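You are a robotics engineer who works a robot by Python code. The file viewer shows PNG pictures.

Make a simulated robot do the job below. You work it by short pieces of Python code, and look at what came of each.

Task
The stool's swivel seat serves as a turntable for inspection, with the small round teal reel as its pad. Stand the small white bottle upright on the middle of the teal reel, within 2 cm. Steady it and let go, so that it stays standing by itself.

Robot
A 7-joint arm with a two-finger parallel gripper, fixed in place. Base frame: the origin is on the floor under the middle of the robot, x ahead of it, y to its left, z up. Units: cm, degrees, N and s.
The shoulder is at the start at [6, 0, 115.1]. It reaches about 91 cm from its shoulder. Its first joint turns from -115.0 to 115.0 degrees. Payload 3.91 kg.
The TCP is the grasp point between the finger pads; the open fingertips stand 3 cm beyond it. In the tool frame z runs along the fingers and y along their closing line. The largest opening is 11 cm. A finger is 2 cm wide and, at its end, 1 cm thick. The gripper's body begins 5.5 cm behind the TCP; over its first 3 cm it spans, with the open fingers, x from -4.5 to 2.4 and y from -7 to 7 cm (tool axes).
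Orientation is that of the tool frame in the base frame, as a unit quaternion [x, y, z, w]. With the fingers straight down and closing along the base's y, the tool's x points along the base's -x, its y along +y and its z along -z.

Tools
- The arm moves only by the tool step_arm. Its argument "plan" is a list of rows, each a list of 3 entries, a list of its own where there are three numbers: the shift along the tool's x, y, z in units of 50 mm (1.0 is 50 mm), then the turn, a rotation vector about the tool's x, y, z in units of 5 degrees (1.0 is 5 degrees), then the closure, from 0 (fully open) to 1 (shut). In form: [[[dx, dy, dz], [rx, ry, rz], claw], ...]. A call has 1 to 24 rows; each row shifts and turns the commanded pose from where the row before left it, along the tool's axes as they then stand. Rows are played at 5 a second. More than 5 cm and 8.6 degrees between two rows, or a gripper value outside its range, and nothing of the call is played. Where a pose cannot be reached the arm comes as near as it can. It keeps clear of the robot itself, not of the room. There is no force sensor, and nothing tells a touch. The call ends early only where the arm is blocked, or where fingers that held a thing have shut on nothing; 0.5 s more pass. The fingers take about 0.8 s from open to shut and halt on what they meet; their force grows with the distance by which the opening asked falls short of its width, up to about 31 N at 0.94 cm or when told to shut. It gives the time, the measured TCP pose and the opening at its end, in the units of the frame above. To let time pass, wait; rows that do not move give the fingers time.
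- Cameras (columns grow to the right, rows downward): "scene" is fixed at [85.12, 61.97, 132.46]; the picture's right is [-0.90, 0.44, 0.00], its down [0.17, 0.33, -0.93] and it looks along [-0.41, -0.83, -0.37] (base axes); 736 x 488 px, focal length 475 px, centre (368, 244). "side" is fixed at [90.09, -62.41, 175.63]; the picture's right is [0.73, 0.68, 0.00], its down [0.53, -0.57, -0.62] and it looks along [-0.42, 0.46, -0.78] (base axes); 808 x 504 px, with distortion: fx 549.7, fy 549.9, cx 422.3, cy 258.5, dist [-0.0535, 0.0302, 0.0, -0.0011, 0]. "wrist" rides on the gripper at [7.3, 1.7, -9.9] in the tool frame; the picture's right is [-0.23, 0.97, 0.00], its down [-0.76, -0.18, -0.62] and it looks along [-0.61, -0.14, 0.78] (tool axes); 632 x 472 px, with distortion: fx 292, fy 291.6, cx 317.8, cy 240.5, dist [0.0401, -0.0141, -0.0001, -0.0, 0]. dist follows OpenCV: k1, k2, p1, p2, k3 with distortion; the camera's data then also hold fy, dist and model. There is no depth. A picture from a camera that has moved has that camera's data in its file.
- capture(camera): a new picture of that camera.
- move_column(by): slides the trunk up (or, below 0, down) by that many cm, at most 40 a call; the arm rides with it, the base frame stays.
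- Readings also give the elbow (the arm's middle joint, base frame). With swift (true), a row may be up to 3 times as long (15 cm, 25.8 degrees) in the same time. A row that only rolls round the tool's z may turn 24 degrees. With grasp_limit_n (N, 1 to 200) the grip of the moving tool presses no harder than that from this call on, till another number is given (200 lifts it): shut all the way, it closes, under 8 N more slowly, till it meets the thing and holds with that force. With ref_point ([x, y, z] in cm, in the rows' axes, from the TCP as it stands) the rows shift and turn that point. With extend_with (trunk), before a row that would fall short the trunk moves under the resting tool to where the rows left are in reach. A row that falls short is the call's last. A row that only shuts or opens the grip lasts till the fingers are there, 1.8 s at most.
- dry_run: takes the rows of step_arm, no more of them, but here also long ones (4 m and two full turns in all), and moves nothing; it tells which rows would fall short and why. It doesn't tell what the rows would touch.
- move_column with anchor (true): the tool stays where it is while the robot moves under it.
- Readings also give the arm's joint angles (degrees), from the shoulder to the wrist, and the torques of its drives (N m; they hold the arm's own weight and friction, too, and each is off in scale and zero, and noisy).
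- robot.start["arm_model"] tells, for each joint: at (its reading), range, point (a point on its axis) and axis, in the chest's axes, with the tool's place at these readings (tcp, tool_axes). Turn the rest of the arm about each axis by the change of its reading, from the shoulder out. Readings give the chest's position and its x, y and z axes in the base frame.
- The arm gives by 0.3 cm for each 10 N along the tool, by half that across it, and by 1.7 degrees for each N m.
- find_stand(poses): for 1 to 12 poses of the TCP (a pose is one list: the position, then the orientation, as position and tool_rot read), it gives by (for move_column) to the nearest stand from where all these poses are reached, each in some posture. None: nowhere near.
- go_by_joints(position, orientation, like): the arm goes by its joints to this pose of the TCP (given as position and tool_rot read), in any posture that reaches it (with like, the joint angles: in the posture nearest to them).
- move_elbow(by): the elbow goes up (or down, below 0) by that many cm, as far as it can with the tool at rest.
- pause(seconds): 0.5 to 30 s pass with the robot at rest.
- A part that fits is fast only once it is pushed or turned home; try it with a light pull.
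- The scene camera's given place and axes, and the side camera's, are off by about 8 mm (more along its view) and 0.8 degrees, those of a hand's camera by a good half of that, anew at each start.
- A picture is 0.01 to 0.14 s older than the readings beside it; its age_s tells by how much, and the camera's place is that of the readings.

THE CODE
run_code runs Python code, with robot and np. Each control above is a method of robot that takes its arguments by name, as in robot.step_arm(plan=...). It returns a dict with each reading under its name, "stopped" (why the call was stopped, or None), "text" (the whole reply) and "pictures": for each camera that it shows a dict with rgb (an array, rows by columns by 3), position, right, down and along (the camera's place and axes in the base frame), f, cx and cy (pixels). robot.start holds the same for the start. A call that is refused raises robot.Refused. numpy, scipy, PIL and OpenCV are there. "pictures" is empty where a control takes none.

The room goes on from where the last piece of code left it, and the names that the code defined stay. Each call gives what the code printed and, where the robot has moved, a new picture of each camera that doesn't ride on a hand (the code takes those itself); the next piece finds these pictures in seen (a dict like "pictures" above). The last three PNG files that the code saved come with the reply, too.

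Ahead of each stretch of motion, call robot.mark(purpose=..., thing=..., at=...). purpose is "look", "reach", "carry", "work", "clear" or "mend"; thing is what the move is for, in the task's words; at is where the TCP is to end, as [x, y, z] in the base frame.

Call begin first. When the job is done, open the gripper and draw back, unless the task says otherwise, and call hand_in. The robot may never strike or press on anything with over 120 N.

Request:
begin()

```text
The code runs in /workdir/runs/start0.
clock: 0.0
position: [44.35, 4.53, 125.68]
tool_rot: [-0.001, 1.0, 0.0, -0.001]
width: 11.0
joint angles: [-2.3, 6.2, 4.9, 104.0, -0.6, 69.8, 7.4]
joint torques: [-0.16, -8.1, -0.08, -7.81, 0.03, 0.03, -0.08]
elbow: [13.83, 0.49, 153.4]
trunk travel left (down, up): [-73.6, 25.4]
chest position: [0.06, -0.03, 115.13]
chest axes: [[1.0, 0.0, -0.0001], [0.0, 1.0, 0.0], [0.0001, 0.0, 1.0]]
at 0 s; pictures: scene, side
```

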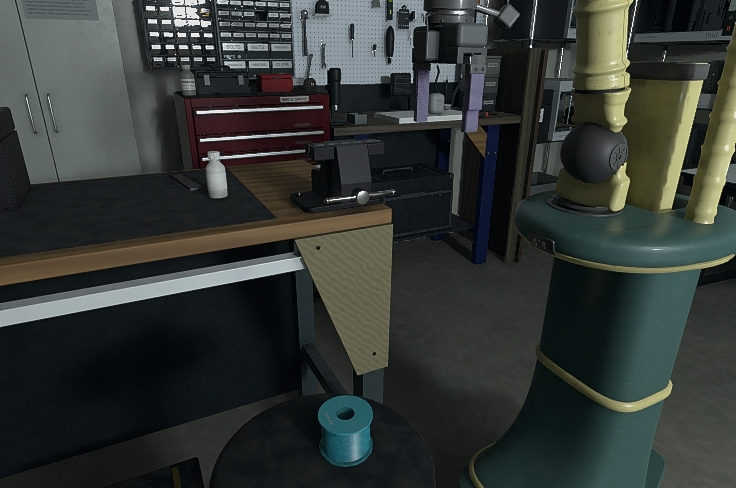

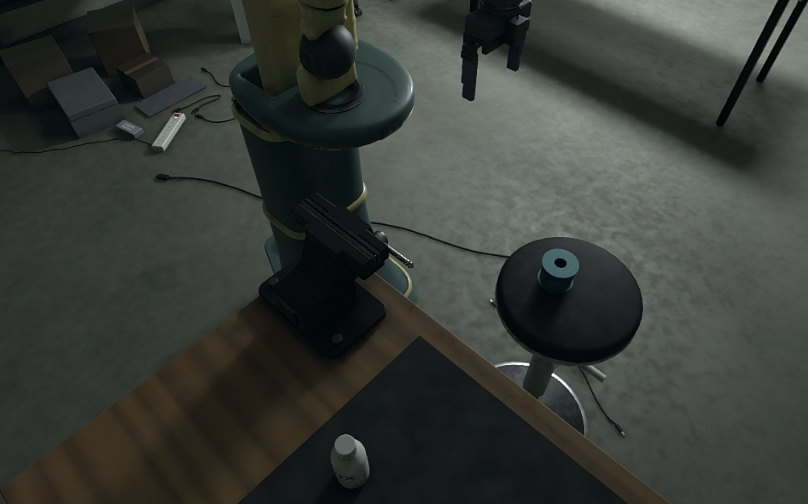

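```python
import cv2
from PIL import Image
s=robot.start
print(s.keys())
print(s['text'])
print(s['arm_model'])
for k,p in s['pictures'].items():
    print(k,{a:b for a,b in p.items() if a!='rgb'})
def crop(p,x0,y0,x1,y1,sc,name,gain=1.0,gamma=1.0):
    im=p['rgb'][y0:y1,x0:x1].astype(np.float32)/255
    im=(np.clip(im*gain,0,1)**gamma*255).astype(np.uint8)
    im=cv2.resize(im,None,fx=sc,fy=sc,interpolation=cv2.INTER_CUBIC)
    if name: Image.fromarray(im).save(name)
    return im
P=s['pictures']
a=crop(P['scene'],177,135,257,215,8,None,gamma=.7); b=crop(P['side'],310,420,390,500,8,None,gamma=.7)
Image.fromarray(np.hstack([a,b])).save('bottle.png')
a=crop(P['scene'],305,390,385,470,8,None,gamma=.7); b=crop(P['side'],518,230,598,310,8,None,gamma=.7)
Image.fromarray(np.hstack([a,b])).save('reel.png')
w=robot.capture(camera='wrist')
print({a:b for a,b in w['pictures']['wrist'].items() if a!='rgb'})
Image.fromarray(w['pictures']['wrist']['rgb']).save('w.png')
```

```text
dict_keys(['stopped', 'text', 'clock', 'position', 'tool_rot', 'width', 'joint angles', 'joint torques', 'elbow', 'trunk travel left (down, up)', 'chest position', 'chest axes', 'pictures', 'arm_model'])
clock: 0.0
position: [44.35, 4.53, 125.68]
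tool_rot: [-0.001, 1.0, 0.0, -0.001]
width: 11.0
joint angles: [-2.3, 6.2, 4.9, 104.0, -0.6, 69.8, 7.4]
joint torques: [-0.16, -8.1, -0.08, -7.81, 0.03, 0.03, -0.08]
elbow: [13.83, 0.49, 153.4]
trunk travel left (down, up): [-73.6, 25.4]
chest position: [0.06, -0.03, 115.13]
chest axes: [[1.0, 0.0, -0.0001], [0.0, 1.0, 0.0], [0.0001, 0.0, 1.0]]
{'at': [-2.33, 6.23, 4.93, 103.98, -0.57, 69.81, 7.41], 'range': [[-112.0, 112.0], [-18.0, 155.0], [-147.0, 147.0], [2.0, 147.0], [-164.0, 164.0], [-115.0, 115.0], [-172.0, 172.0]], 'point': [[5.98, 0.0, -9.98], [5.98, -0.01, 0.02], [7.25, 0.05, 11.61], [13.89, 0.64, 38.24], [24.46, 1.98, 38.32], [44.17, 4.54, 31.01], [44.17, 4.54, 24.01]], 'axis': [[0.0001, 0.0, -1.0], [-0.0406, 0.9992, 0.0], [0.1083, 0.0044, 0.9941], [-0.1257, 0.992, 0.0094], [0.9307, 0.1212, -0.345], [-0.1292, 0.9916, 0.0], [0.0002, 0.0, -1.0]], 'slides': [False, False, False, False, False, False, False], 'tcp': [44.18, 4.54, 10.51], 'tool_axes': [[-1.0, -0.0001, -0.0002], [-0.0001, 1.0, 0.0], [0.0002, 0.0, -1.0]]}
scene {'position': array([ 85.12,  61.97, 132.46]), 'right': array([-0.8958,  0.4444,  0.    ]), 'down': array([ 0.166 ,  0.3346, -0.9276]), 'along': array([-0.4123, -0.831 , -0.3735]), 'f': 475.4, 'cx': 368.0, 'cy': 244.0, 'age_s': 0.046}
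wrist {'position': array([ 36.99,   6.22, 135.37]), 'right': array([0.2266, 0.974 , 0.0011]), 'down': array([ 0.7615, -0.1778,  0.6233]), 'along': array([ 0.6073, -0.1404, -0.782 ]), 'f': 292.0, 'cx': 317.8, 'cy': 240.5, 'fy': 291.6, 'dist': array([ 0.0401, -0.0141, -0.0001, -0.    ,  0.    ]), 'model': 'radial', 'age_s': 0.046}
side {'position': array([ 90.09, -62.41, 175.63]), 'right': array([0.7322, 0.6811, 0.    ]), 'down': array([ 0.5326, -0.5726, -0.6232]), 'along': array([-0.4244,  0.4563, -0.7821]), 'f': 549.7, 'cx': 422.3, 'cy': 258.5, 'fy': 549.9, 'dist': array([-0.0535,  0.0302,  0.    , -0.0011,  0.    ]), 'model': 'radial', 'age_s': 0.042}
{'position': array([ 36.99,   6.22, 135.37]), 'right': array([0.2266, 0.974 , 0.0011]), 'down': array([ 0.7615, -0.1778,  0.6233]), 'along': array([ 0.6073, -0.1404, -0.782 ]), 'f': 292.0, 'cx': 317.8, 'cy': 240.5, 'fy': 291.6, 'dist': array([ 0.0401, -0.0141, -0.0001, -0.    ,  0.    ]), 'model': 'radial', 'age_s': 0.046}
at 0 s; pictures: bottle.png, reel.png, w.png
```

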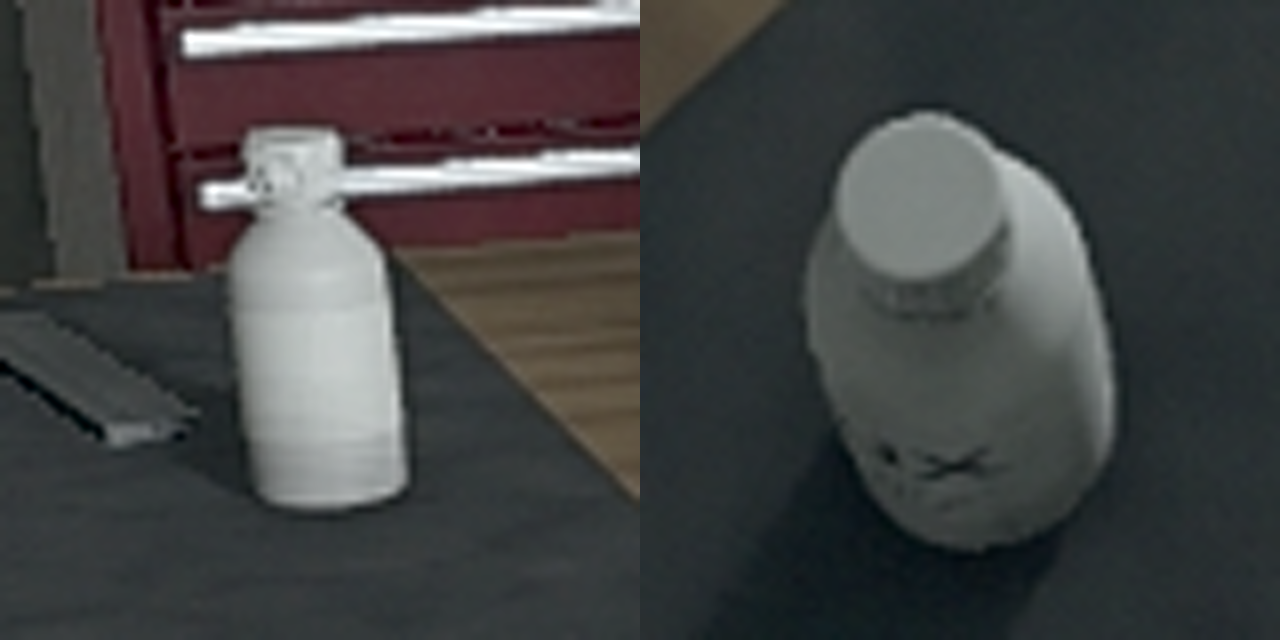

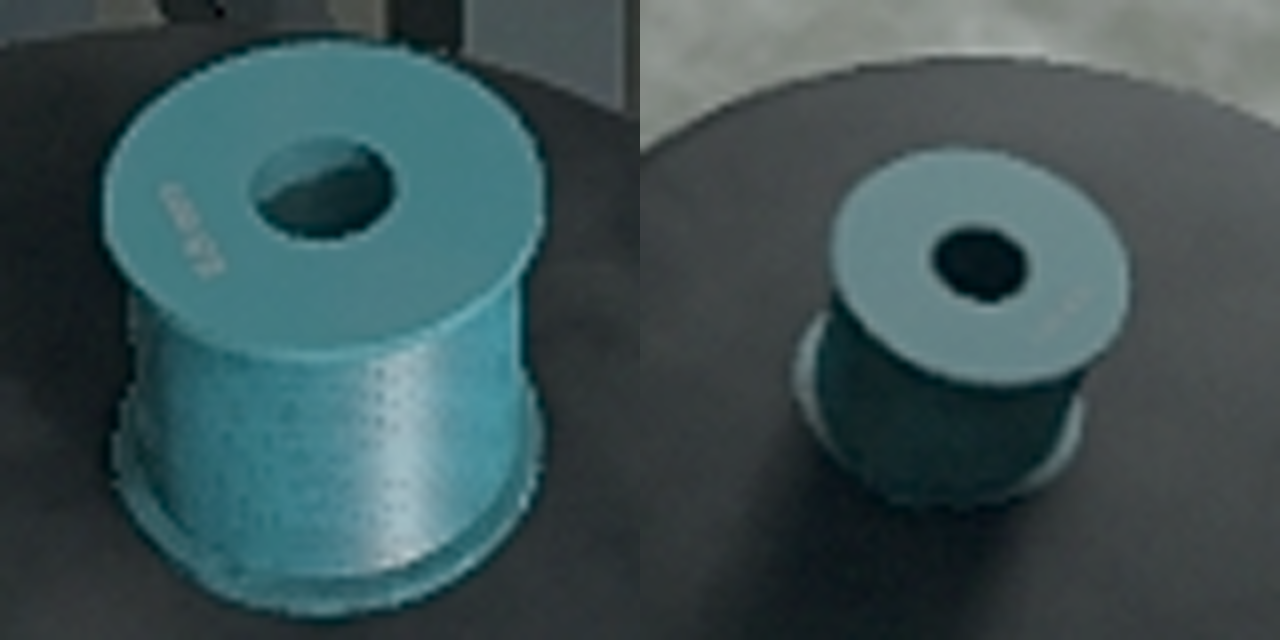

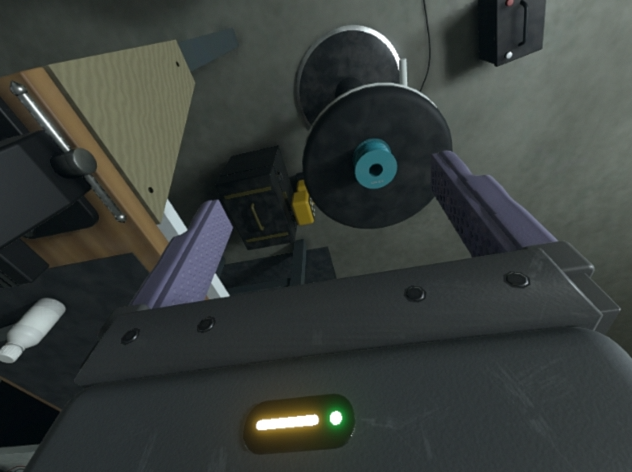

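```python
from scipy.spatial.transform import Rotation as Rot
from scipy.optimize import least_squares
np.set_printoptions(precision=2,suppress=True)
def KD(p):
    return np.array([[p['f'],0,p['cx']],[0,p.get('fy',p['f']),p['cy']],[0,0,1.]]), np.array(p.get('dist',np.zeros(5)),float)
def Rc(p): return np.array([p['right'],p['down'],p['along']]).T
def ray(p,uv):
    K,D=KD(p)
    x=cv2.undistortPoints(np.array([[uv]],float),K,D)[0,0]
    d=Rc(p)@np.array([x[0],x[1],1]); return np.array(p['position'],float),d/np.linalg.norm(d)
def proj(p,X):
    K,D=KD(p); X=np.atleast_2d(X).astype(float)
    Xc=(X-p['position'])@Rc(p)
    return cv2.projectPoints(Xc,np.zeros(3),np.zeros(3),K,D)[0][:,0]
def tri(obs):
    A=np.zeros((3,3));b=np.zeros(3);rs=[]
    for p,uv in obs:
        o,d=ray(p,uv);M=np.eye(3)-np.outer(d,d);A+=M;b+=M@o;rs.append((o,M))
    X=np.linalg.solve(A,b)
    return X,np.array([np.linalg.norm(M@(X-o)) for o,M in rs])
def onz(p,uv,z):
    o,d=ray(p,uv);return o+d*(z-o[2])/d[2]
W0=w['pictures']['wrist']
a=crop(W0,0,290,80,370,8,None,gamma=.7); b=crop(W0,336,125,416,205,8,None,gamma=.7)
Image.fromarray(np.hstack([a,b])).save('wz.png')
sc,sd=P['scene'],P['side']
f=lambda x0,y0,u,v:(x0+(u+.5)/8-.5,y0+(v+.5)/8-.5)
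print('cap top',tri([(sc,f(177,135,293,135)),(sd,f(310,420,920-640,197))]))
print('base',tri([(sc,f(177,135,330,485)),(sd,f(310,420,988-640,425))]))
print('reel',tri([(sc,f(305,390,324,190)),(sd,f(518,230,980-640,263))]))
print('reel3',tri([(sc,f(305,390,324,190)),(sd,f(518,230,980-640,263)),(W0,(376,169.5))]))
crop(sc,150,0,550,260,3,'sc.png',gamma=.6)
crop(sd,230,150,560,504,3,'sd.png',gamma=.5)
```

```text
cap top (array([ 68.05, -51.82, 111.49]), array([0.37, 0.37]))
base (array([ 68.15, -51.91, 101.07]), array([0.42, 0.42]))
reel (array([62.9 , 10.61, 83.3 ]), array([0.53, 0.53]))
reel3 (array([62.96, 11.05, 83.4 ]), array([0.59, 0.67, 0.52]))
at 0 s; pictures: wz.png, sc.png, sd.png
```

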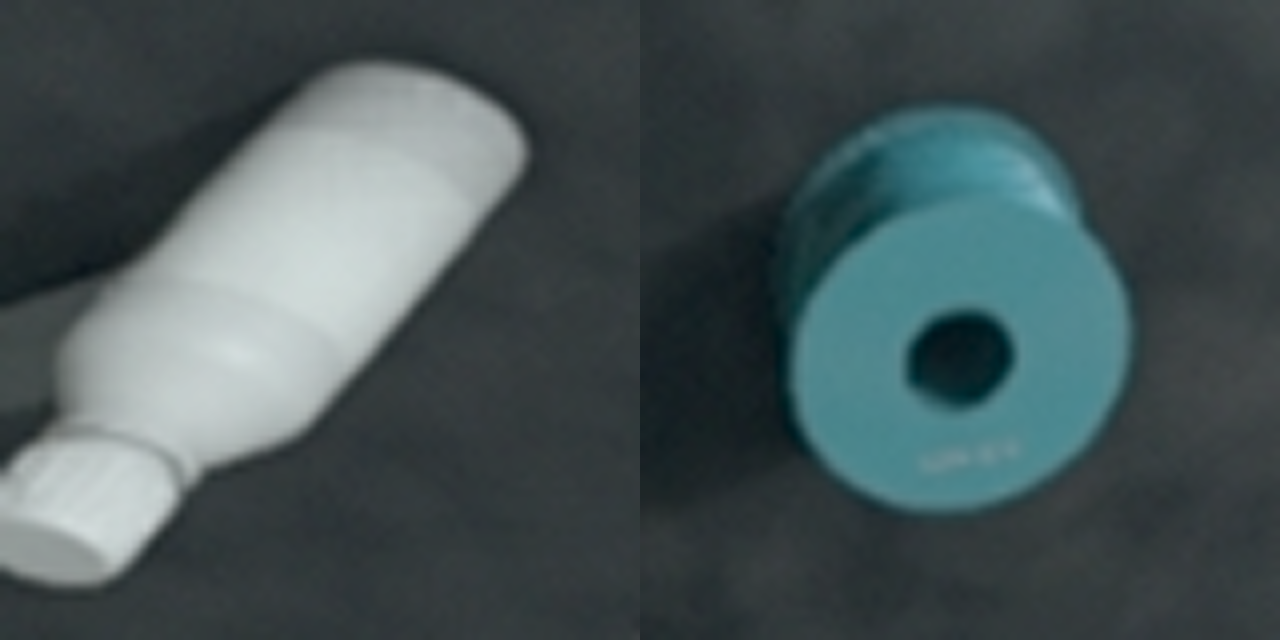

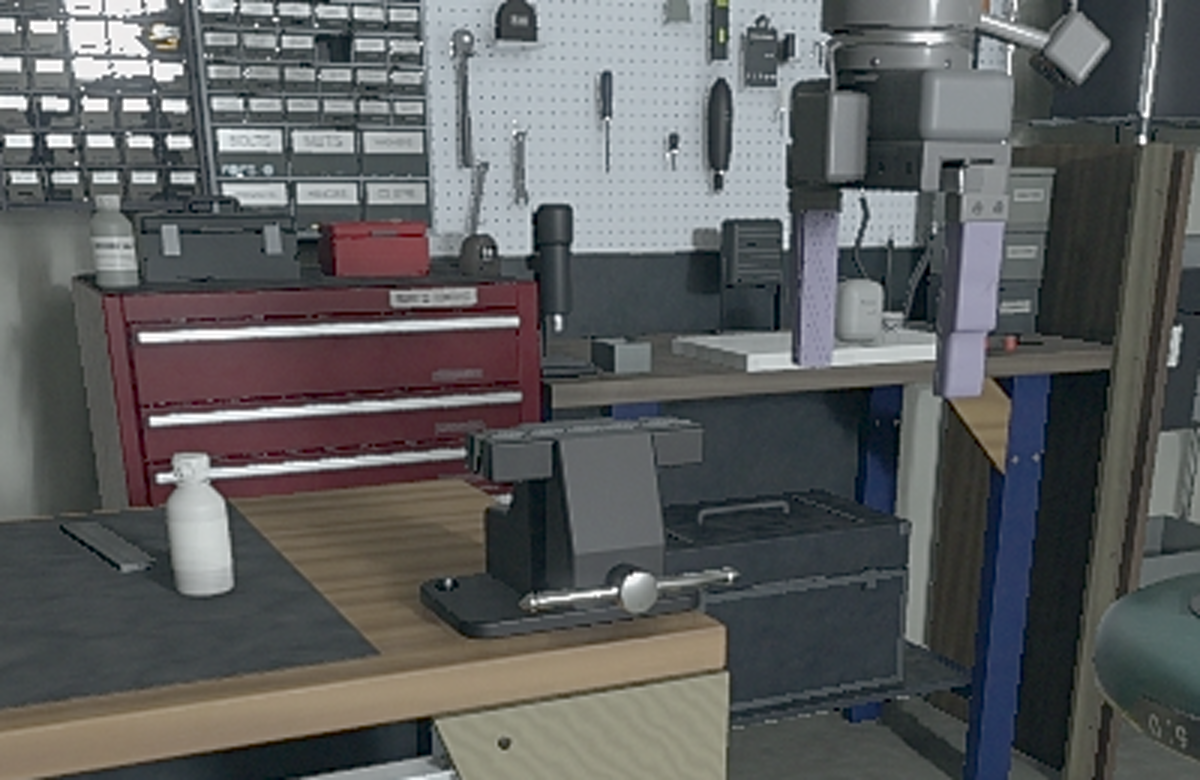

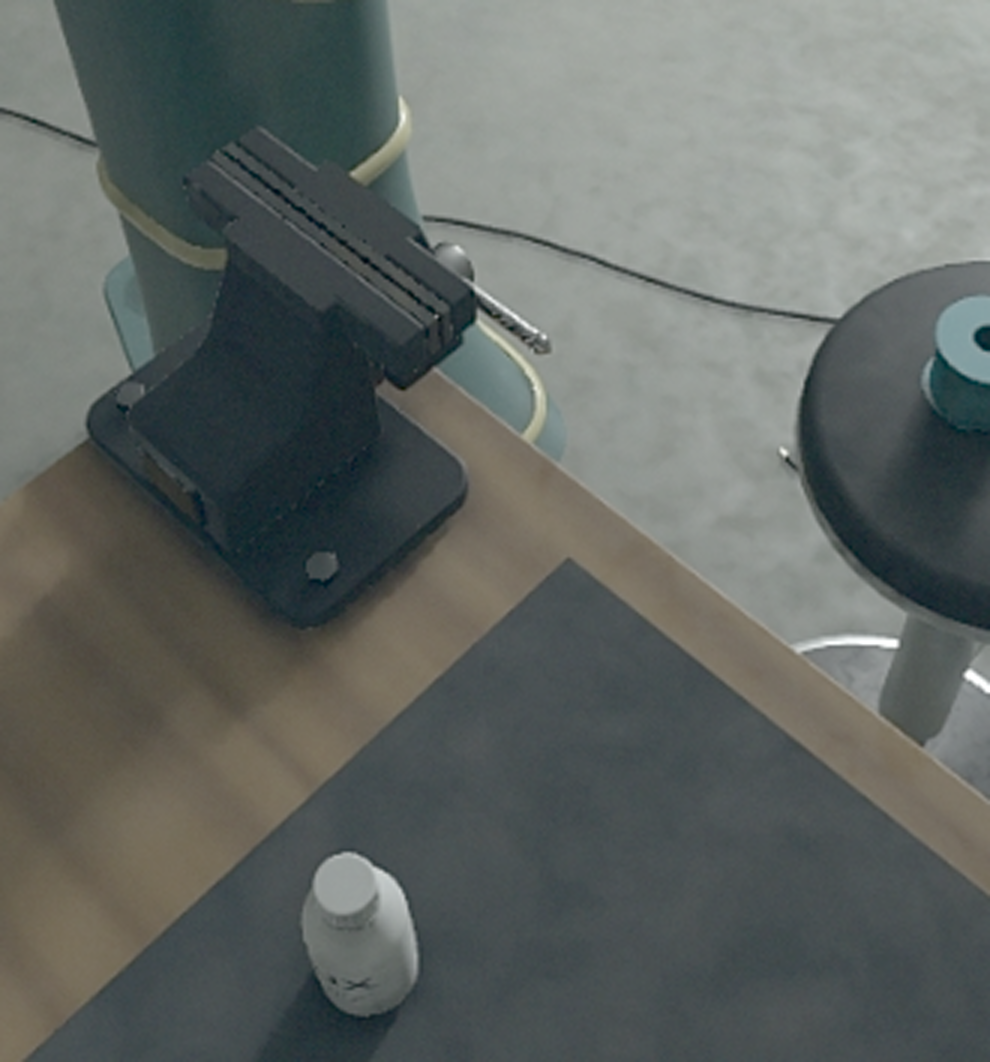

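```python
g1=lambda u,v:(150+(u+.5)/3-.5,(v+.5)/3-.5)
g2=lambda u,v:(230+(u+.5)/3-.5,150+(v+.5)/3-.5)
print('mat corner',tri([(sc,g1(380,654)),(sd,g2(570,558))]))
print('vise jaw front -x',tri([(sc,g1(702,425)),(sd,g2(257,126))]))
print('vise jaw front +x',tri([(sc,g1(494,445)),(sd,g2(474,290))]))
print('vise jaw rear +x',tri([(sc,g1(468,433)),(sd,g2(402,352))]))
print('bolt',tri([(sc,g1(446,582)),(sd,g2(321,566))]))
for uv in [(303,630),(85,425),(470,480),(225,555)]: print(uv,onz(sd,g2(*uv),101.5))
for uv in [(122,572),(152,565),(62,528)]: print('ruler',onz(sc,g1(*uv),101))
print('cap3',tri([(sc,f(177,135,293,135)),(sd,f(310,420,920-640,197)),(W0,f(0,290,45,548))]))
def toolR(az,tilt):
    # az: heading of the fingers, tilt: from straight down
    R0=np.array([[-1,0,0],[0,1,0],[0,0,-1.]]).T
    return Rot.from_euler('z',az,degrees=True)*Rot.from_euler('y',-tilt,degrees=True)*Rot.from_matrix(R0)
print(toolR(0,45).as_matrix())
for tilt in (30,35,40,45,50,55,60):
  for az in (-40,-50,-30):
    poses=[[68.1,-51.9,107]+list(toolR(az,tilt).as_quat()),[68.1,-51.9,113]+list(toolR(az,tilt).as_quat()),[63,11,89.4]+list(toolR(10,tilt).as_quat())]
    try:
        r=robot.find_stand(poses=[[float(x) for x in p] for p in poses]);print(tilt,az,r['text'])
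    except Exception as e: print(e)
```

```text
mat corner (array([ 60.15, -30.45, 100.78]), array([0.42, 0.42]))
vise jaw front -x (array([ 36.13, -28.78, 114.95]), array([0.27, 0.27]))
vise jaw front +x (array([ 52.04, -28.72, 114.75]), array([0.15, 0.15]))
vise jaw rear +x (array([ 52.19, -33.63, 114.74]), array([0.1, 0.1]))
bolt (array([ 51.96, -40.19, 102.48]), array([0.46, 0.46]))
(303, 630) [ 53.03 -42.84 101.5 ]
(85, 425) [ 34.71 -42.72 101.5 ]
(470, 480) [ 52.79 -30.78 101.5 ]
(225, 555) [ 46.78 -42.73 101.5 ]
ruler [ 73.85 -59.15 101.  ]
ruler [ 71.32 -60.32 101.  ]
ruler [ 76.78 -77.39 101.  ]
cap3 (array([ 68.08, -51.43, 110.89]), array([0.66, 0.65, 0.84]))
[[-0.71  0.    0.71]
 [ 0.    1.    0.  ]
 [-0.71  0.   -0.71]]
30 -40 by: None
30 -50 by: None
30 -30 by: None
35 -40 by: None
35 -50 by: None
35 -30 by: None
40 -40 by: None
40 -50 by: None
40 -30 by: None
45 -40 by: 10.0
45 -50 by: 10.0
45 -30 by: 10.0
50 -40 by: 0.0
50 -50 by: 0.0
50 -30 by: 0.0
55 -40 by: 0.0
55 -50 by: 0.0
55 -30 by: 0.0
60 -40 by: 0.0
60 -50 by: 0.0
60 -30 by: 0.0
at 0 s; pictures: scene, side
```

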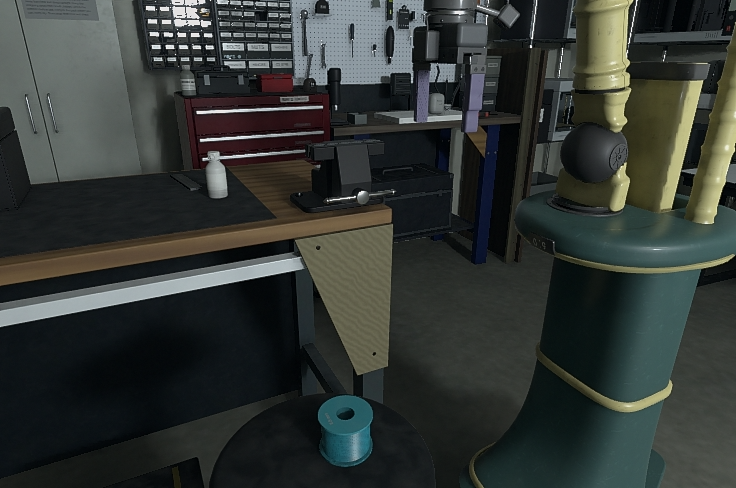

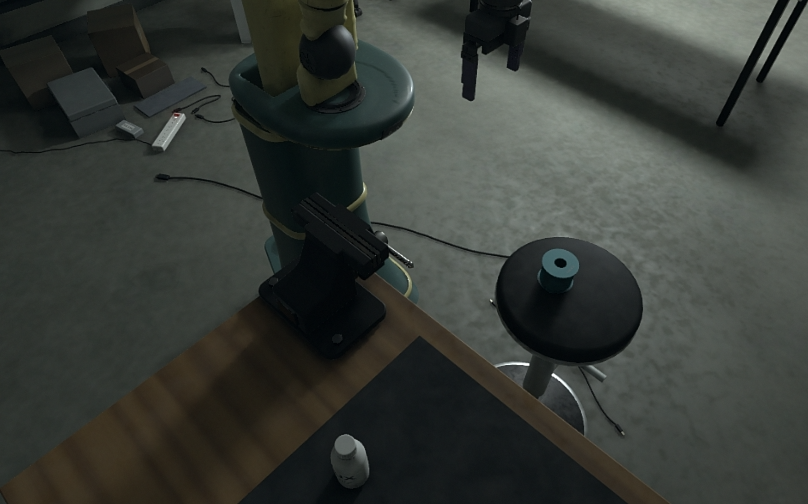

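```python
from scipy.spatial.transform import Slerp
from scipy.interpolate import CubicSpline
am=s['arm_model']; chest=np.array(s['chest position'])
def fk(q):
    T=np.eye(4);pts=[];axs=[]
    for i in range(7):
        p=np.array(am['point'][i]);a=np.array(am['axis'][i]);a=a/np.linalg.norm(a)
        pts.append(T[:3,:3]@p+T[:3,3]+chest);axs.append(T[:3,:3]@a)
        R=Rot.from_rotvec(a*np.radians(q[i]-am['at'][i])).as_matrix()
        M=np.eye(4);M[:3,:3]=R;M[:3,3]=p-R@p;T=T@M
    return T[:3,:3]@np.array(am['tcp'])+T[:3,3]+chest,T[:3,:3]@np.array(am['tool_axes']).T,np.array(pts),np.array(axs)
def ik(p,R,q0):
    def res(q):
        a,b,_,_=fk(q)
        return np.r_[a-p,30*(Rot.from_matrix(b)*R.inv()).as_rotvec(),0.002*(q-q0)]
    rg=np.array(am['range'])
    return least_squares(res,q0,bounds=(rg[:,0],rg[:,1])).x
boxes=[((36,-34,110.5),(52.3,-28.5,115)),((40,-37,101),(48.5,-24,115)),((40,-43,101),(48.5,-24,109)),((34.5,-43,101),(53.2,-30,102.7))]
def dbox(X):
    return min(np.linalg.norm(np.maximum(0,np.maximum(np.array(a)-X,X-np.array(b))),axis=-1).min() for a,b in boxes)
def clear(p,R,q):
    _,_,pts,_=fk(q);t=np.linspace(0,1,12)[:,None]
    fore=np.vstack([pts[3]+(pts[4]-pts[3])*t,pts[4]+(pts[5]-pts[4])*t])
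    hand=p+R.apply(np.c_[0*t,0*t,-20.5+10*t])
    cam=p+R.apply([[7.3+.61*2,1.7+.14*2,-9.9-.78*2]])
    body=p+R.apply([[x,y,z] for x in(-4.5,3) for y in np.linspace(-7.5,7.5,7) for z in (-5.5,-12)])
    return np.array([dbox(fore)-5,dbox(hand)-4.5,dbox(cam)-3,dbox(body)])
B=np.array([68.1,-51.7,100.8])
def grasp_pose(B,az,tilt=50):
    R=toolR(az,tilt); return B+[0,0,5.0]-R.apply([0,0,.8]),R
for az in (-25,-35,-45,-55,-65):
    p,R=grasp_pose(B,az); q=ik(p,R,np.array([40,60,0,50,0,30,0.]))
    print(az,p,q,clear(p,R,q))
def bez(ctrl,u):
    c=np.array(ctrl,float)
    while len(c)>1: c=c[:-1]*(1-u)+c[1:]*u
    return c[0]
def path(ctrl,R0,R1,n,rot_span=(0,1)):
    us=np.linspace(0,1,400);C=np.array([bez(ctrl,u) for u in us]);L=np.r_[0,np.cumsum(np.linalg.norm(np.diff(C,axis=0),axis=1))]
    sl=Slerp([0,1],Rot.concatenate([R0,R1]));out=[]
    for i in range(1,n+1):
        e=.5-.5*np.cos(np.pi*i/n)
        u=np.interp(e*L[-1],L,us)
        k=np.clip((e-rot_span[0])/(rot_span[1]-rot_span[0]),0,1)
        if rot_span!=(0,1): k=k*k*(3-2*k)
        out.append((bez(ctrl,u),sl(k)))
    return out
def rows(p0,R0,poses,claw):
    out=[];p,R=np.array(p0,float),R0
    for i,(p1,R1) in enumerate(poses):
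        c=claw[i] if hasattr(claw,'__len__') else claw
        out.append([(R.inv().apply(p1-p)/5).tolist(),(np.degrees((R.inv()*R1).as_rotvec())/5).tolist(),float(c)]);p,R=p1,R1
    return out
def pose(r): return np.array(r['position'],float),Rot.from_quat(r['tool_rot'])
p0,R0=pose(s)
pg,Rg=grasp_pose(B,-55)
hd=np.array([np.cos(np.radians(-55)),np.sin(np.radians(-55)),0])
pre=pg-hd*6+[0,0,11]
ps=path([p0,[58,-15,127],pre-hd*6+[0,0,9],pre],R0,Rg,18)
q=np.array(s['joint angles'])
for p,R in ps+path([pre,pg],Rg,Rg,6):
    q=ik(p,R,q);print(p,q.round(0),clear(p,R,q))
pl=rows(p0,R0,ps,0)
print(max(np.linalg.norm(r[0])*5 for r in pl),max(np.linalg.norm(r[1])*5 for r in pl))
print(robot.dry_run(plan=rows(p0,R0,ps+path([pre,pg],Rg,Rg,6),0))['text'])
```

```text
-25 [ 67.54 -51.44 106.31] [ 53.28  62.84  23.66  56.79  -4.45  15.4  -22.39] [ 3.64  5.71  2.03 10.09]
-35 [ 67.6  -51.35 106.31] [44.63 60.09  8.27 59.34 -2.19 11.15 -6.87] [2.95 4.86 2.89 9.74]
-45 [ 67.67 -51.27 106.31] [34.46 60.16 -9.03 59.28  2.34 11.25  7.55] [2.64 4.24 4.3  8.72]
-55 [ 67.75 -51.2  106.31] [ 25.95  63.01 -24.23  56.61   4.4   15.68  23.15] [2.58 4.47 6.15 8.01]
-65 [ 67.84 -51.14 106.31] [ 21.35  67.07 -33.84  50.99   1.54  23.95  39.92] [3.29 5.89 8.32 8.4 ]
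[ 44.6    4.17 125.7 ] [ -2.   7.   5. 103.  -1.  70.   7.] [37.09 30.79 34.67 26.3 ]
[ 45.32   3.11 125.77] [ -1.   7.   4. 103.  -1.  69.   7.] [36.56 30.06 33.92 25.59]
[ 46.45   1.34 125.87] [ -0.   8.   3. 102.  -2.  68.   7.] [35.69 28.88 32.7  24.5 ]
[ 47.9   -1.1  125.99] [  1.   8.   1. 101.  -4.  66.   7.] [34.5  27.28 31.02 23.02]
[ 49.58  -4.19 126.1 ] [ 3. 10. -0. 99. -5. 63.  8.] [33.04 25.33 28.94 21.28]
[ 51.37  -7.85 126.18] [ 5. 11. -2. 98. -6. 60.  8.] [31.35 23.15 26.5  19.42]
[ 53.17 -11.97 126.19] [ 7. 13. -5. 96. -7. 56.  8.] [29.5  20.93 23.72 17.65]
[ 54.91 -16.45 126.09] [10. 15. -7. 93. -8. 52.  9.] [27.56 18.86 20.72 16.22]
[ 56.53 -21.12 125.85] [13. 18. -9. 91. -8. 47. 10.] [25.6  17.12 17.62 15.2 ]
[ 58.   -25.83 125.43] [ 15.  22. -11.  88.  -8.  42.  11.] [23.71 15.9  14.58 14.34]
[ 59.31 -30.4  124.8 ] [ 17.  25. -13.  85.  -7.  38.  13.] [21.94 14.34 11.9  12.98]
[ 60.47 -34.66 123.93] [ 20.  29. -14.  82.  -7.  33.  15.] [20.25 13.1   9.97 11.85]
[ 61.5  -38.44 122.81] [ 21.  33. -16.  79.  -6.  29.  17.] [18.15 11.85  7.79 10.82]
[ 62.39 -41.56 121.48] [ 22.  37. -18.  76.  -6.  26.  20.] [16.12 10.62  5.92 10.54]
[ 63.16 -43.88 120.02] [ 23.  41. -20.  74.  -5.  23.  22.] [14.12  9.71  4.51 10.74]
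[ 63.77 -45.35 118.65] [ 22.  44. -22.  72.  -5.  20.  25.] [12.37  9.06  3.66 10.59]
[ 64.17 -46.08 117.67] [ 22.  45. -23.  71.  -4.  19.  27.] [11.19  8.65  3.35  9.79]
[ 64.31 -46.28 117.31] [ 22.  46. -24.  71.  -4.  18.  27.] [10.77  8.47  3.3   9.52]
[ 64.54 -46.61 116.58] [ 22.  47. -23.  71.  -4.  18.  27.] [10.1   8.17  3.18  9.18]
[ 65.17 -47.51 114.56] [ 23.  50. -23.  69.  -4.  17.  27.] [8.32 7.36 3.36 8.63]
[ 66.03 -48.74 111.81] [ 24.  54. -22.  65.  -3.  16.  28.] [6.2  6.26 4.43 8.84]
[ 66.89 -49.97 109.06] [ 26.  58. -22.  61.  -3.  15.  28.] [4.38 5.16 5.65 8.31]
[ 67.52 -50.87 107.05] [ 27.  61. -22.  58.  -3.  16.  28.] [3.05 4.55 6.34 7.97]
[ 67.75 -51.2  106.31] [ 27.  63. -21.  57.  -3.  16.  28.] [2.6  4.47 6.15 8.01]
4.950324073788112 6.350629108297038
every row is in reach
at 0 s; pictures: scene, side
```

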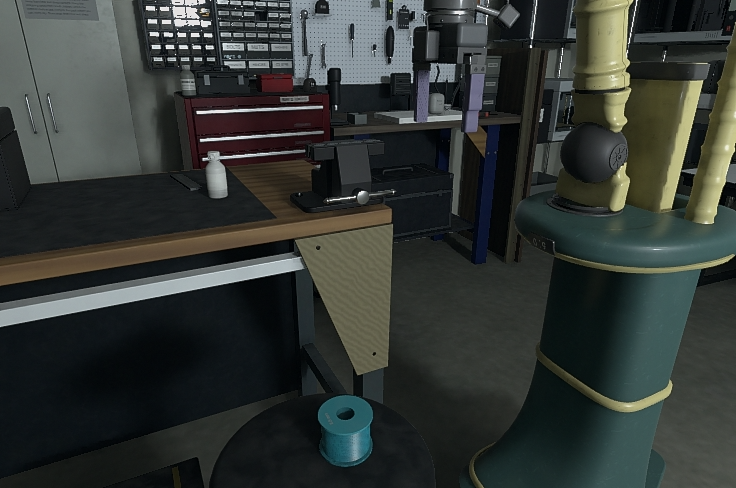

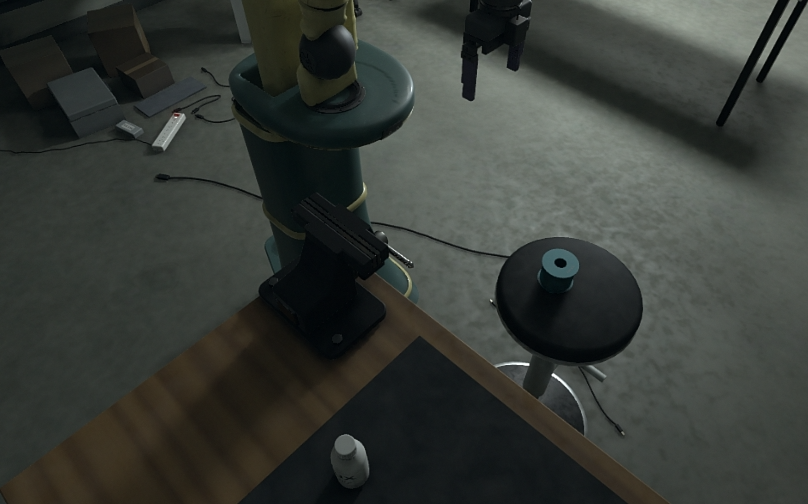

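```python
AZ=-60
pg,Rg=grasp_pose(B,AZ)
hd=np.array([np.cos(np.radians(AZ)),np.sin(np.radians(AZ)),0])
pre=pg-hd*5.5+[0,0,8]
ps=path([p0,[58,-15,127],pre-hd*6+[0,0,9],pre],R0,Rg,20)
q=np.array(s['joint angles']);cl=[]
for p,R in ps+path([pre,pg],Rg,Rg,6):
    q=ik(p,R,q);cl.append(clear(p,R,q))
print(np.min(cl[:20],0),np.min(cl,0))
d=robot.dry_run(plan=rows(p0,R0,ps+path([pre,pg],Rg,Rg,4),0))['text'];print(d)
if 'every row' in d and np.min(cl[:20])>3.5:
    robot.mark(purpose='reach',thing='small white bottle',at=pg.tolist())
    r=robot.step_arm(plan=rows(p0,R0,ps,0));print(r['text']);print(pre,Rg.as_quat())
    r1=r;W1=robot.capture(camera='wrist')['pictures']['wrist']
    crop(W1,0,0,632,472,2,'w.png',gamma=.8)
```

```text
[8.41 7.04 3.58 7.41] [2.94 5.06 3.58 7.36]
every row is in reach
clock: 4.5
position: [64.76, -46.49, 114.32]
tool_rot: [0.452, 0.784, -0.21, 0.369]
width: 11.0
joint angles: [18.4, 50.3, -28.5, 70.1, -6.6, 18.0, 37.0]
joint torques: [0.36, -17.37, -4.45, -8.15, -0.13, -0.98, -0.1]
elbow: [36.17, -11.87, 137.68]
joints allow a turn about the tool's z of: [180.0, -250.0]
trunk travel left (down, up): [-73.6, 25.4]
chest position: [0.05, -0.04, 115.13]
chest axes: [[1.0, 0.0, -0.0001], [0.0, 1.0, 0.0], [0.0001, 0.0, 1.0]]
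[ 65.04 -46.41 114.31] [ 0.45  0.78 -0.21  0.37]
at 4 s; pictures: scene, side, w.png
```

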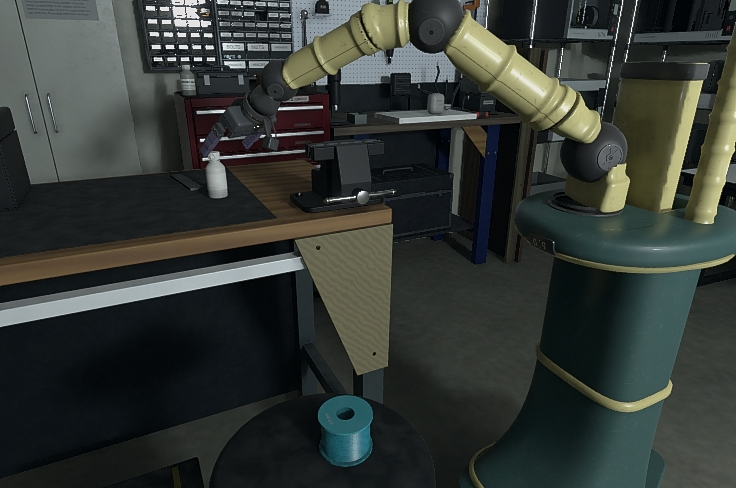

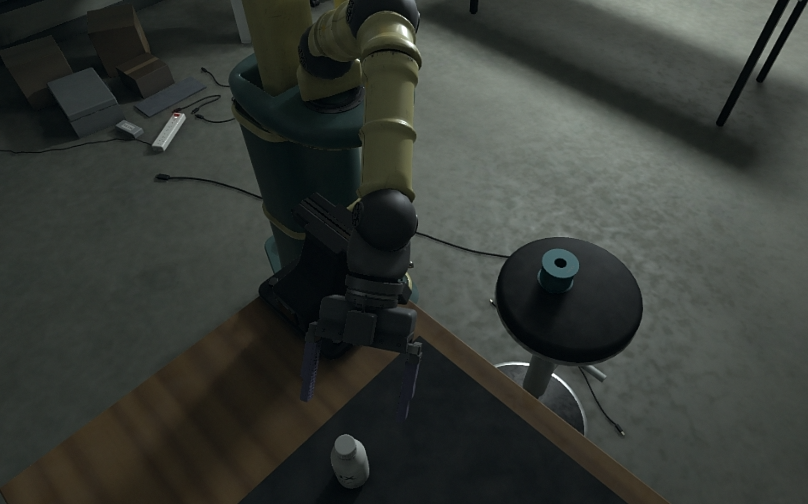

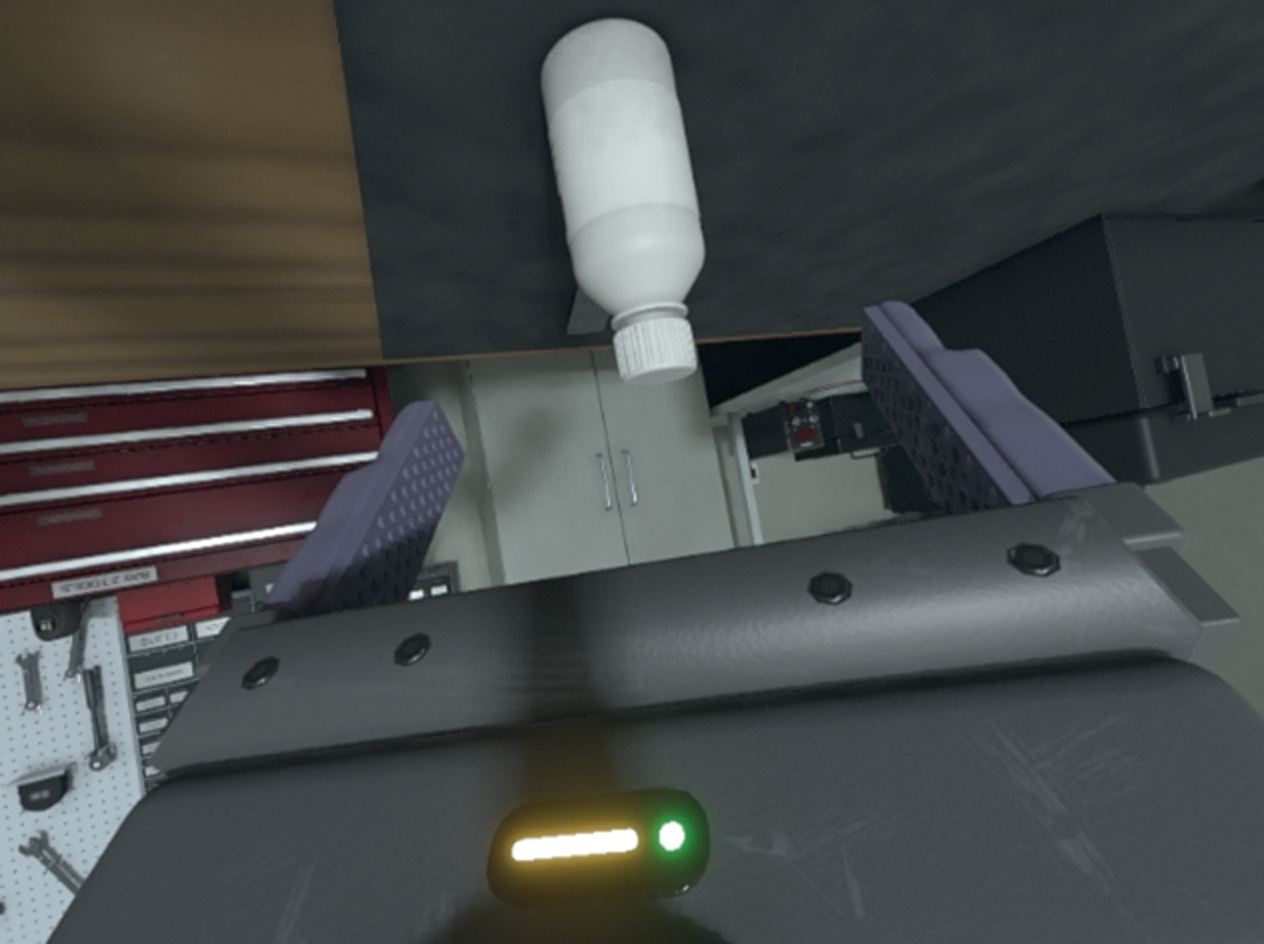

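```python
S1=dict(seen)
def over(p,pts,x0,y0,x1,y1,scl,gamma=.6,col=(255,0,0)):
    im=crop(p,x0,y0,x1,y1,scl,None,gamma=gamma).copy()
    for u,v in proj(p,pts):
        cv2.circle(im,(int(round((u-x0+.5)*scl-.5)),int(round((v-y0+.5)*scl-.5))),2,col,-1)
    return im
tips=np.array([[x,y,3] for y in(-5.5,5.5) for x in (1,-1)])
p1,R1=pose(r1)
T1=p1+R1.apply(tips);T0=p0+R0.apply(tips)
print(proj(W1,T1),proj(sc,T0),proj(sd,T0),proj(sc,T1),proj(sd,T1))
Image.fromarray(np.vstack([np.hstack([over(W1,T1,180,180,260,260,8),over(W1,T1,400,130,480,210,8)]),np.hstack([over(W1,T1,290,130,370,210,8,gamma=2),over(W0,T0,100,220,180,300,8)])])).save('a.png')
Image.fromarray(np.vstack([np.hstack([over(sc,T0,405,80,485,160,8),over(sd,T0,450,40,530,120,8)]),np.hstack([over(S1['scene'],T1,190,110,270,190,8),over(S1['side'],T1,292,340,420,468,5)])])).save('b.png')
```

```text
[[206.11 202.73]
 [222.85 233.12]
 [427.   155.68]
 [426.9  193.33]] [[429.34 121.06]
 [418.28 121.87]
 [474.52 130.83]
 [462.45 131.88]] [[468.95  92.61]
 [478.47  97.61]
 [509.55  65.35]
 [518.9   69.83]] [[247.12 148.49]
 [242.68 141.35]
 [209.09 156.21]
 [204.31 148.47]] [[313.97 400.62]
 [308.36 404.97]
 [399.99 419.45]
 [396.85 424.49]]
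at 4 s; pictures: a.png, b.png
```

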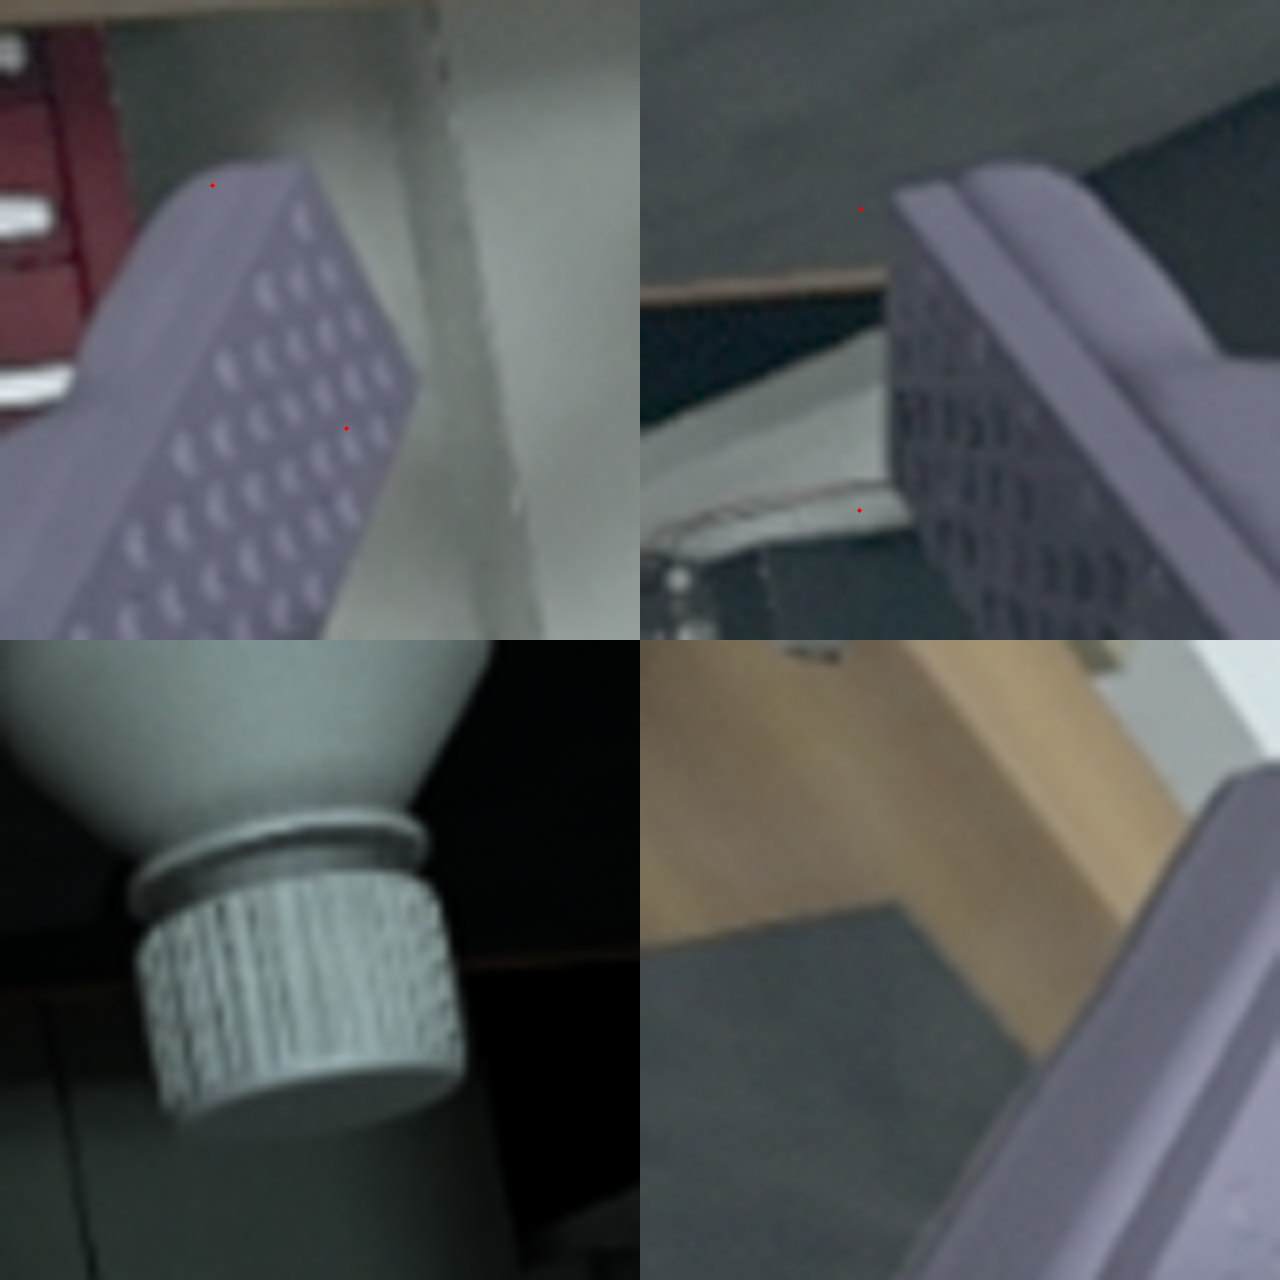

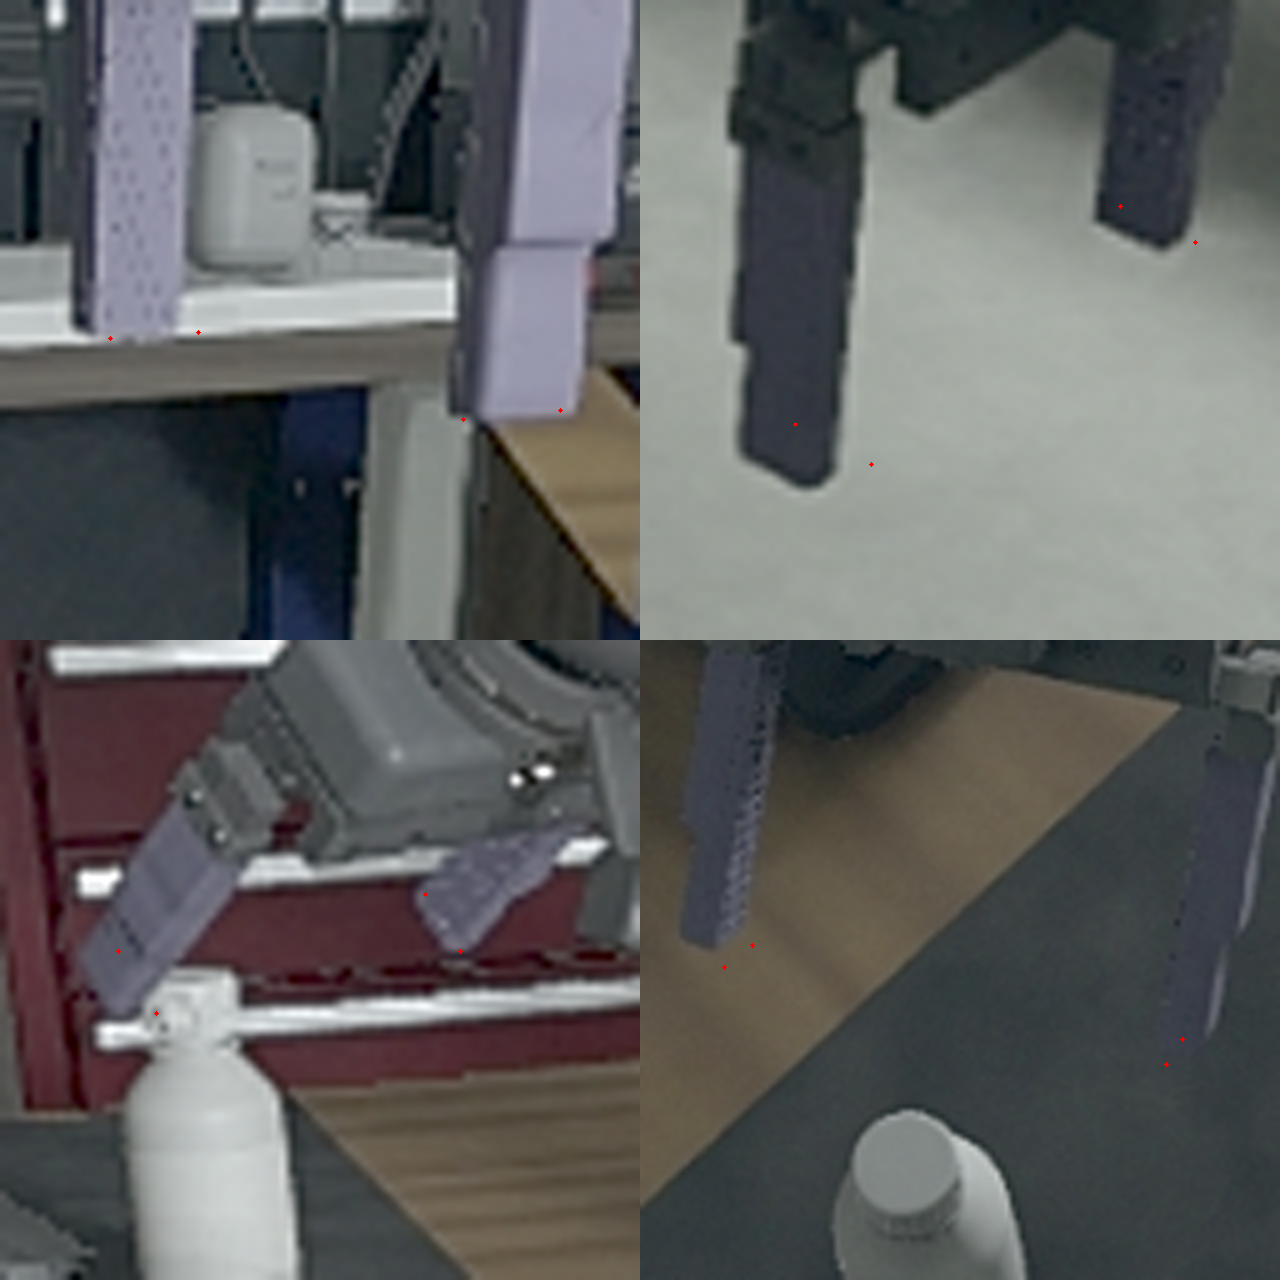

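```python
f5=lambda x0,y0,u,v:(x0+(u+.5)/5-.5,y0+(v+.5)/5-.5)
def corr(p,c):
    R=Rc(p);R2=R@Rot.from_rotvec(np.radians(c[3:])).as_matrix()
    d=dict(p);d['position']=np.array(p['position'])+R@c[:3];d['right'],d['down'],d['along']=R2.T;return d
CI={'scene':0,'side':1,'wrist':2}
tipobs=[('wrist',W1,(p1,R1),(1,-1),f(180,180,303,160)),('wrist',W1,(p1,R1),(-1,-1),f(180,180,420,381)),
('wrist',W1,(p1,R1),(1,1),f(400,130,250,193)),('wrist',W1,(p1,R1),(-1,1),f(400,130,250,478)),
('scene',sc,(p0,R0),(1,-1),f(405,80,178,335)),('scene',sc,(p0,R0),(-1,-1),f(405,80,94,339)),('scene',sc,(p0,R0),(-1,1),f(405,80,449,414)),
('side',sd,(p0,R0),(1,1),f(450,40,455,221)),('side',sd,(p0,R0),(-1,1),f(450,40,526,253)),('side',sd,(p0,R0),(-1,-1),f(450,40,198,473)),
('scene',sc,(p1,R1),(1,-1),f(190,110,452,315)),('scene',sc,(p1,R1),(-1,-1),f(190,110,414,253)),
('side',sd,(p1,R1),(1,-1),f5(292,340,102,290)),('side',sd,(p1,R1),(-1,-1),f5(292,340,76,311)),('side',sd,(p1,R1),(-1,1),f5(292,340,517,408))]
ptobs={'cap':[('scene',sc,f(177,135,293,135)),('side',sd,f(310,420,280,197)),('wrist',W0,f(0,290,45,548)),('wrist',W1,f(290,130,316,460))],
'reel':[('scene',sc,f(305,390,324,189)),('side',sd,f(518,230,340,263)),('wrist',W0,f(336,125,320,358))],
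'mat':[('scene',sc,g1(380,654)),('side',sd,g2(570,558)),('wrist',W0,f(100,220,257,262))]}
def ba():
    names=list(ptobs)
    x0=np.r_[np.zeros(18),1,5.5,3,np.concatenate([tri([(p,uv) for _,p,uv in ptobs[n]])[0] for n in names])]
    def res(x):
        C=x[:18].reshape(3,6);o=[(C/np.array([[.6,.6,1.2,.6,.6,.6]]*2+[[.35,.35,.6,.35,.35,.35]])).ravel(),(x[18:21]-[1,5.5,3])/[.05,.08,.1]]
        for c,p,(pp,RR),(a,b),uv in tipobs:
            o.append((proj(corr(p,C[CI[c]]),pp+RR.apply([a*x[18],b*x[19],x[20]]))[0]-uv)/1.0)
        for i,n in enumerate(names):
            for c,p,uv in ptobs[n]: o.append((proj(corr(p,C[CI[c]]),x[21+3*i:24+3*i])[0]-uv)/(1.0 if c=='wrist' else .5))
        return np.concatenate(o)
    so=least_squares(res,x0);sg=np.sqrt(np.diag(np.linalg.inv(so.jac.T@so.jac)))
    print(so.x[:18].reshape(3,6),so.x[18:21],'rms',np.sqrt(np.mean(so.fun**2)),np.abs(so.fun).max())
    X={n:so.x[21+3*i:24+3*i] for i,n in enumerate(names)}
    for i,n in enumerate(names): print(n,X[n],sg[21+3*i:24+3*i])
    return so.x[:18].reshape(3,6),X
C,X=ba()
Wc=corr(W1,C[2])
g=cv2.cvtColor(W1['rgb'],cv2.COLOR_RGB2GRAY)
m=np.zeros_like(g);m[:135,255:365]=g[:135,255:365]>90
cn=max(cv2.findContours(m,cv2.RETR_EXTERNAL,cv2.CHAIN_APPROX_NONE)[0],key=len)[:,0]
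cap=X['cap']
def axdist(p,uv,c):
    o,d=ray(p,uv);t=np.dot(c[:2]-o[:2],d[:2])/np.dot(d[:2],d[:2]);Q=o+t*d
    e=Q[:2]-c[:2];return (d[0]*e[1]-d[1]*e[0])/np.linalg.norm(d[:2]),Q[2]
for v in range(30,135,10):
    us=cn[cn[:,1]==v,0];print(v,np.array(axdist(Wc,(us.min()-.5,v),cap)),np.array(axdist(Wc,(us.max()+.5,v),cap)))
th=np.linspace(0,2*np.pi,40)
circ=lambda c,r,z:np.c_[c[0]+r*np.cos(th),c[1]+r*np.sin(th),z+0*th]
pts=np.vstack([circ(cap,2.3,X['mat'][2]),circ(cap,1.4,cap[2]),circ(cap,2.4,X['mat'][2]+5)])
Image.fromarray(over(Wc,pts,230,0,400,200,5,gamma=1)).save('a.png')
```

```text
[[ 0.3   0.11  0.2   0.1   0.05 -0.14]
 [ 0.14  0.05 -1.04 -0.04  0.19  0.02]
 [-0.26  0.23 -0.71 -0.26 -0.39 -0.1 ]] [0.97 5.56 3.  ] rms 0.37892143875436446 1.1867367722993891
cap [ 68.05 -51.89 111.26] [0.07 0.11 0.09]
reel [63.12 11.   83.5 ] [0.19 0.16 0.26]
mat [ 60.15 -30.22 100.64] [0.11 0.11 0.14]
30 [ -1.88 100.24] [  2.17 101.24]
40 [ -2.   100.91] [  2.18 101.91]
50 [ -2.05 101.58] [  2.2  102.58]
60 [ -2.1  102.26] [  2.21 103.25]
70 [ -2.15 102.93] [  2.22 103.92]
80 [ -2.14 103.61] [  2.23 104.6 ]
90 [ -2.19 104.29] [  2.25 105.27]
100 [ -2.11 104.97] [  2.26 105.94]
110 [ -2.17 105.65] [  2.21 106.59]
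120 [ -2.15 106.33] [  2.22 107.26]
130 [ -2.14 107.01] [  2.11 107.9 ]
at 4 s; pictures: a.png
```

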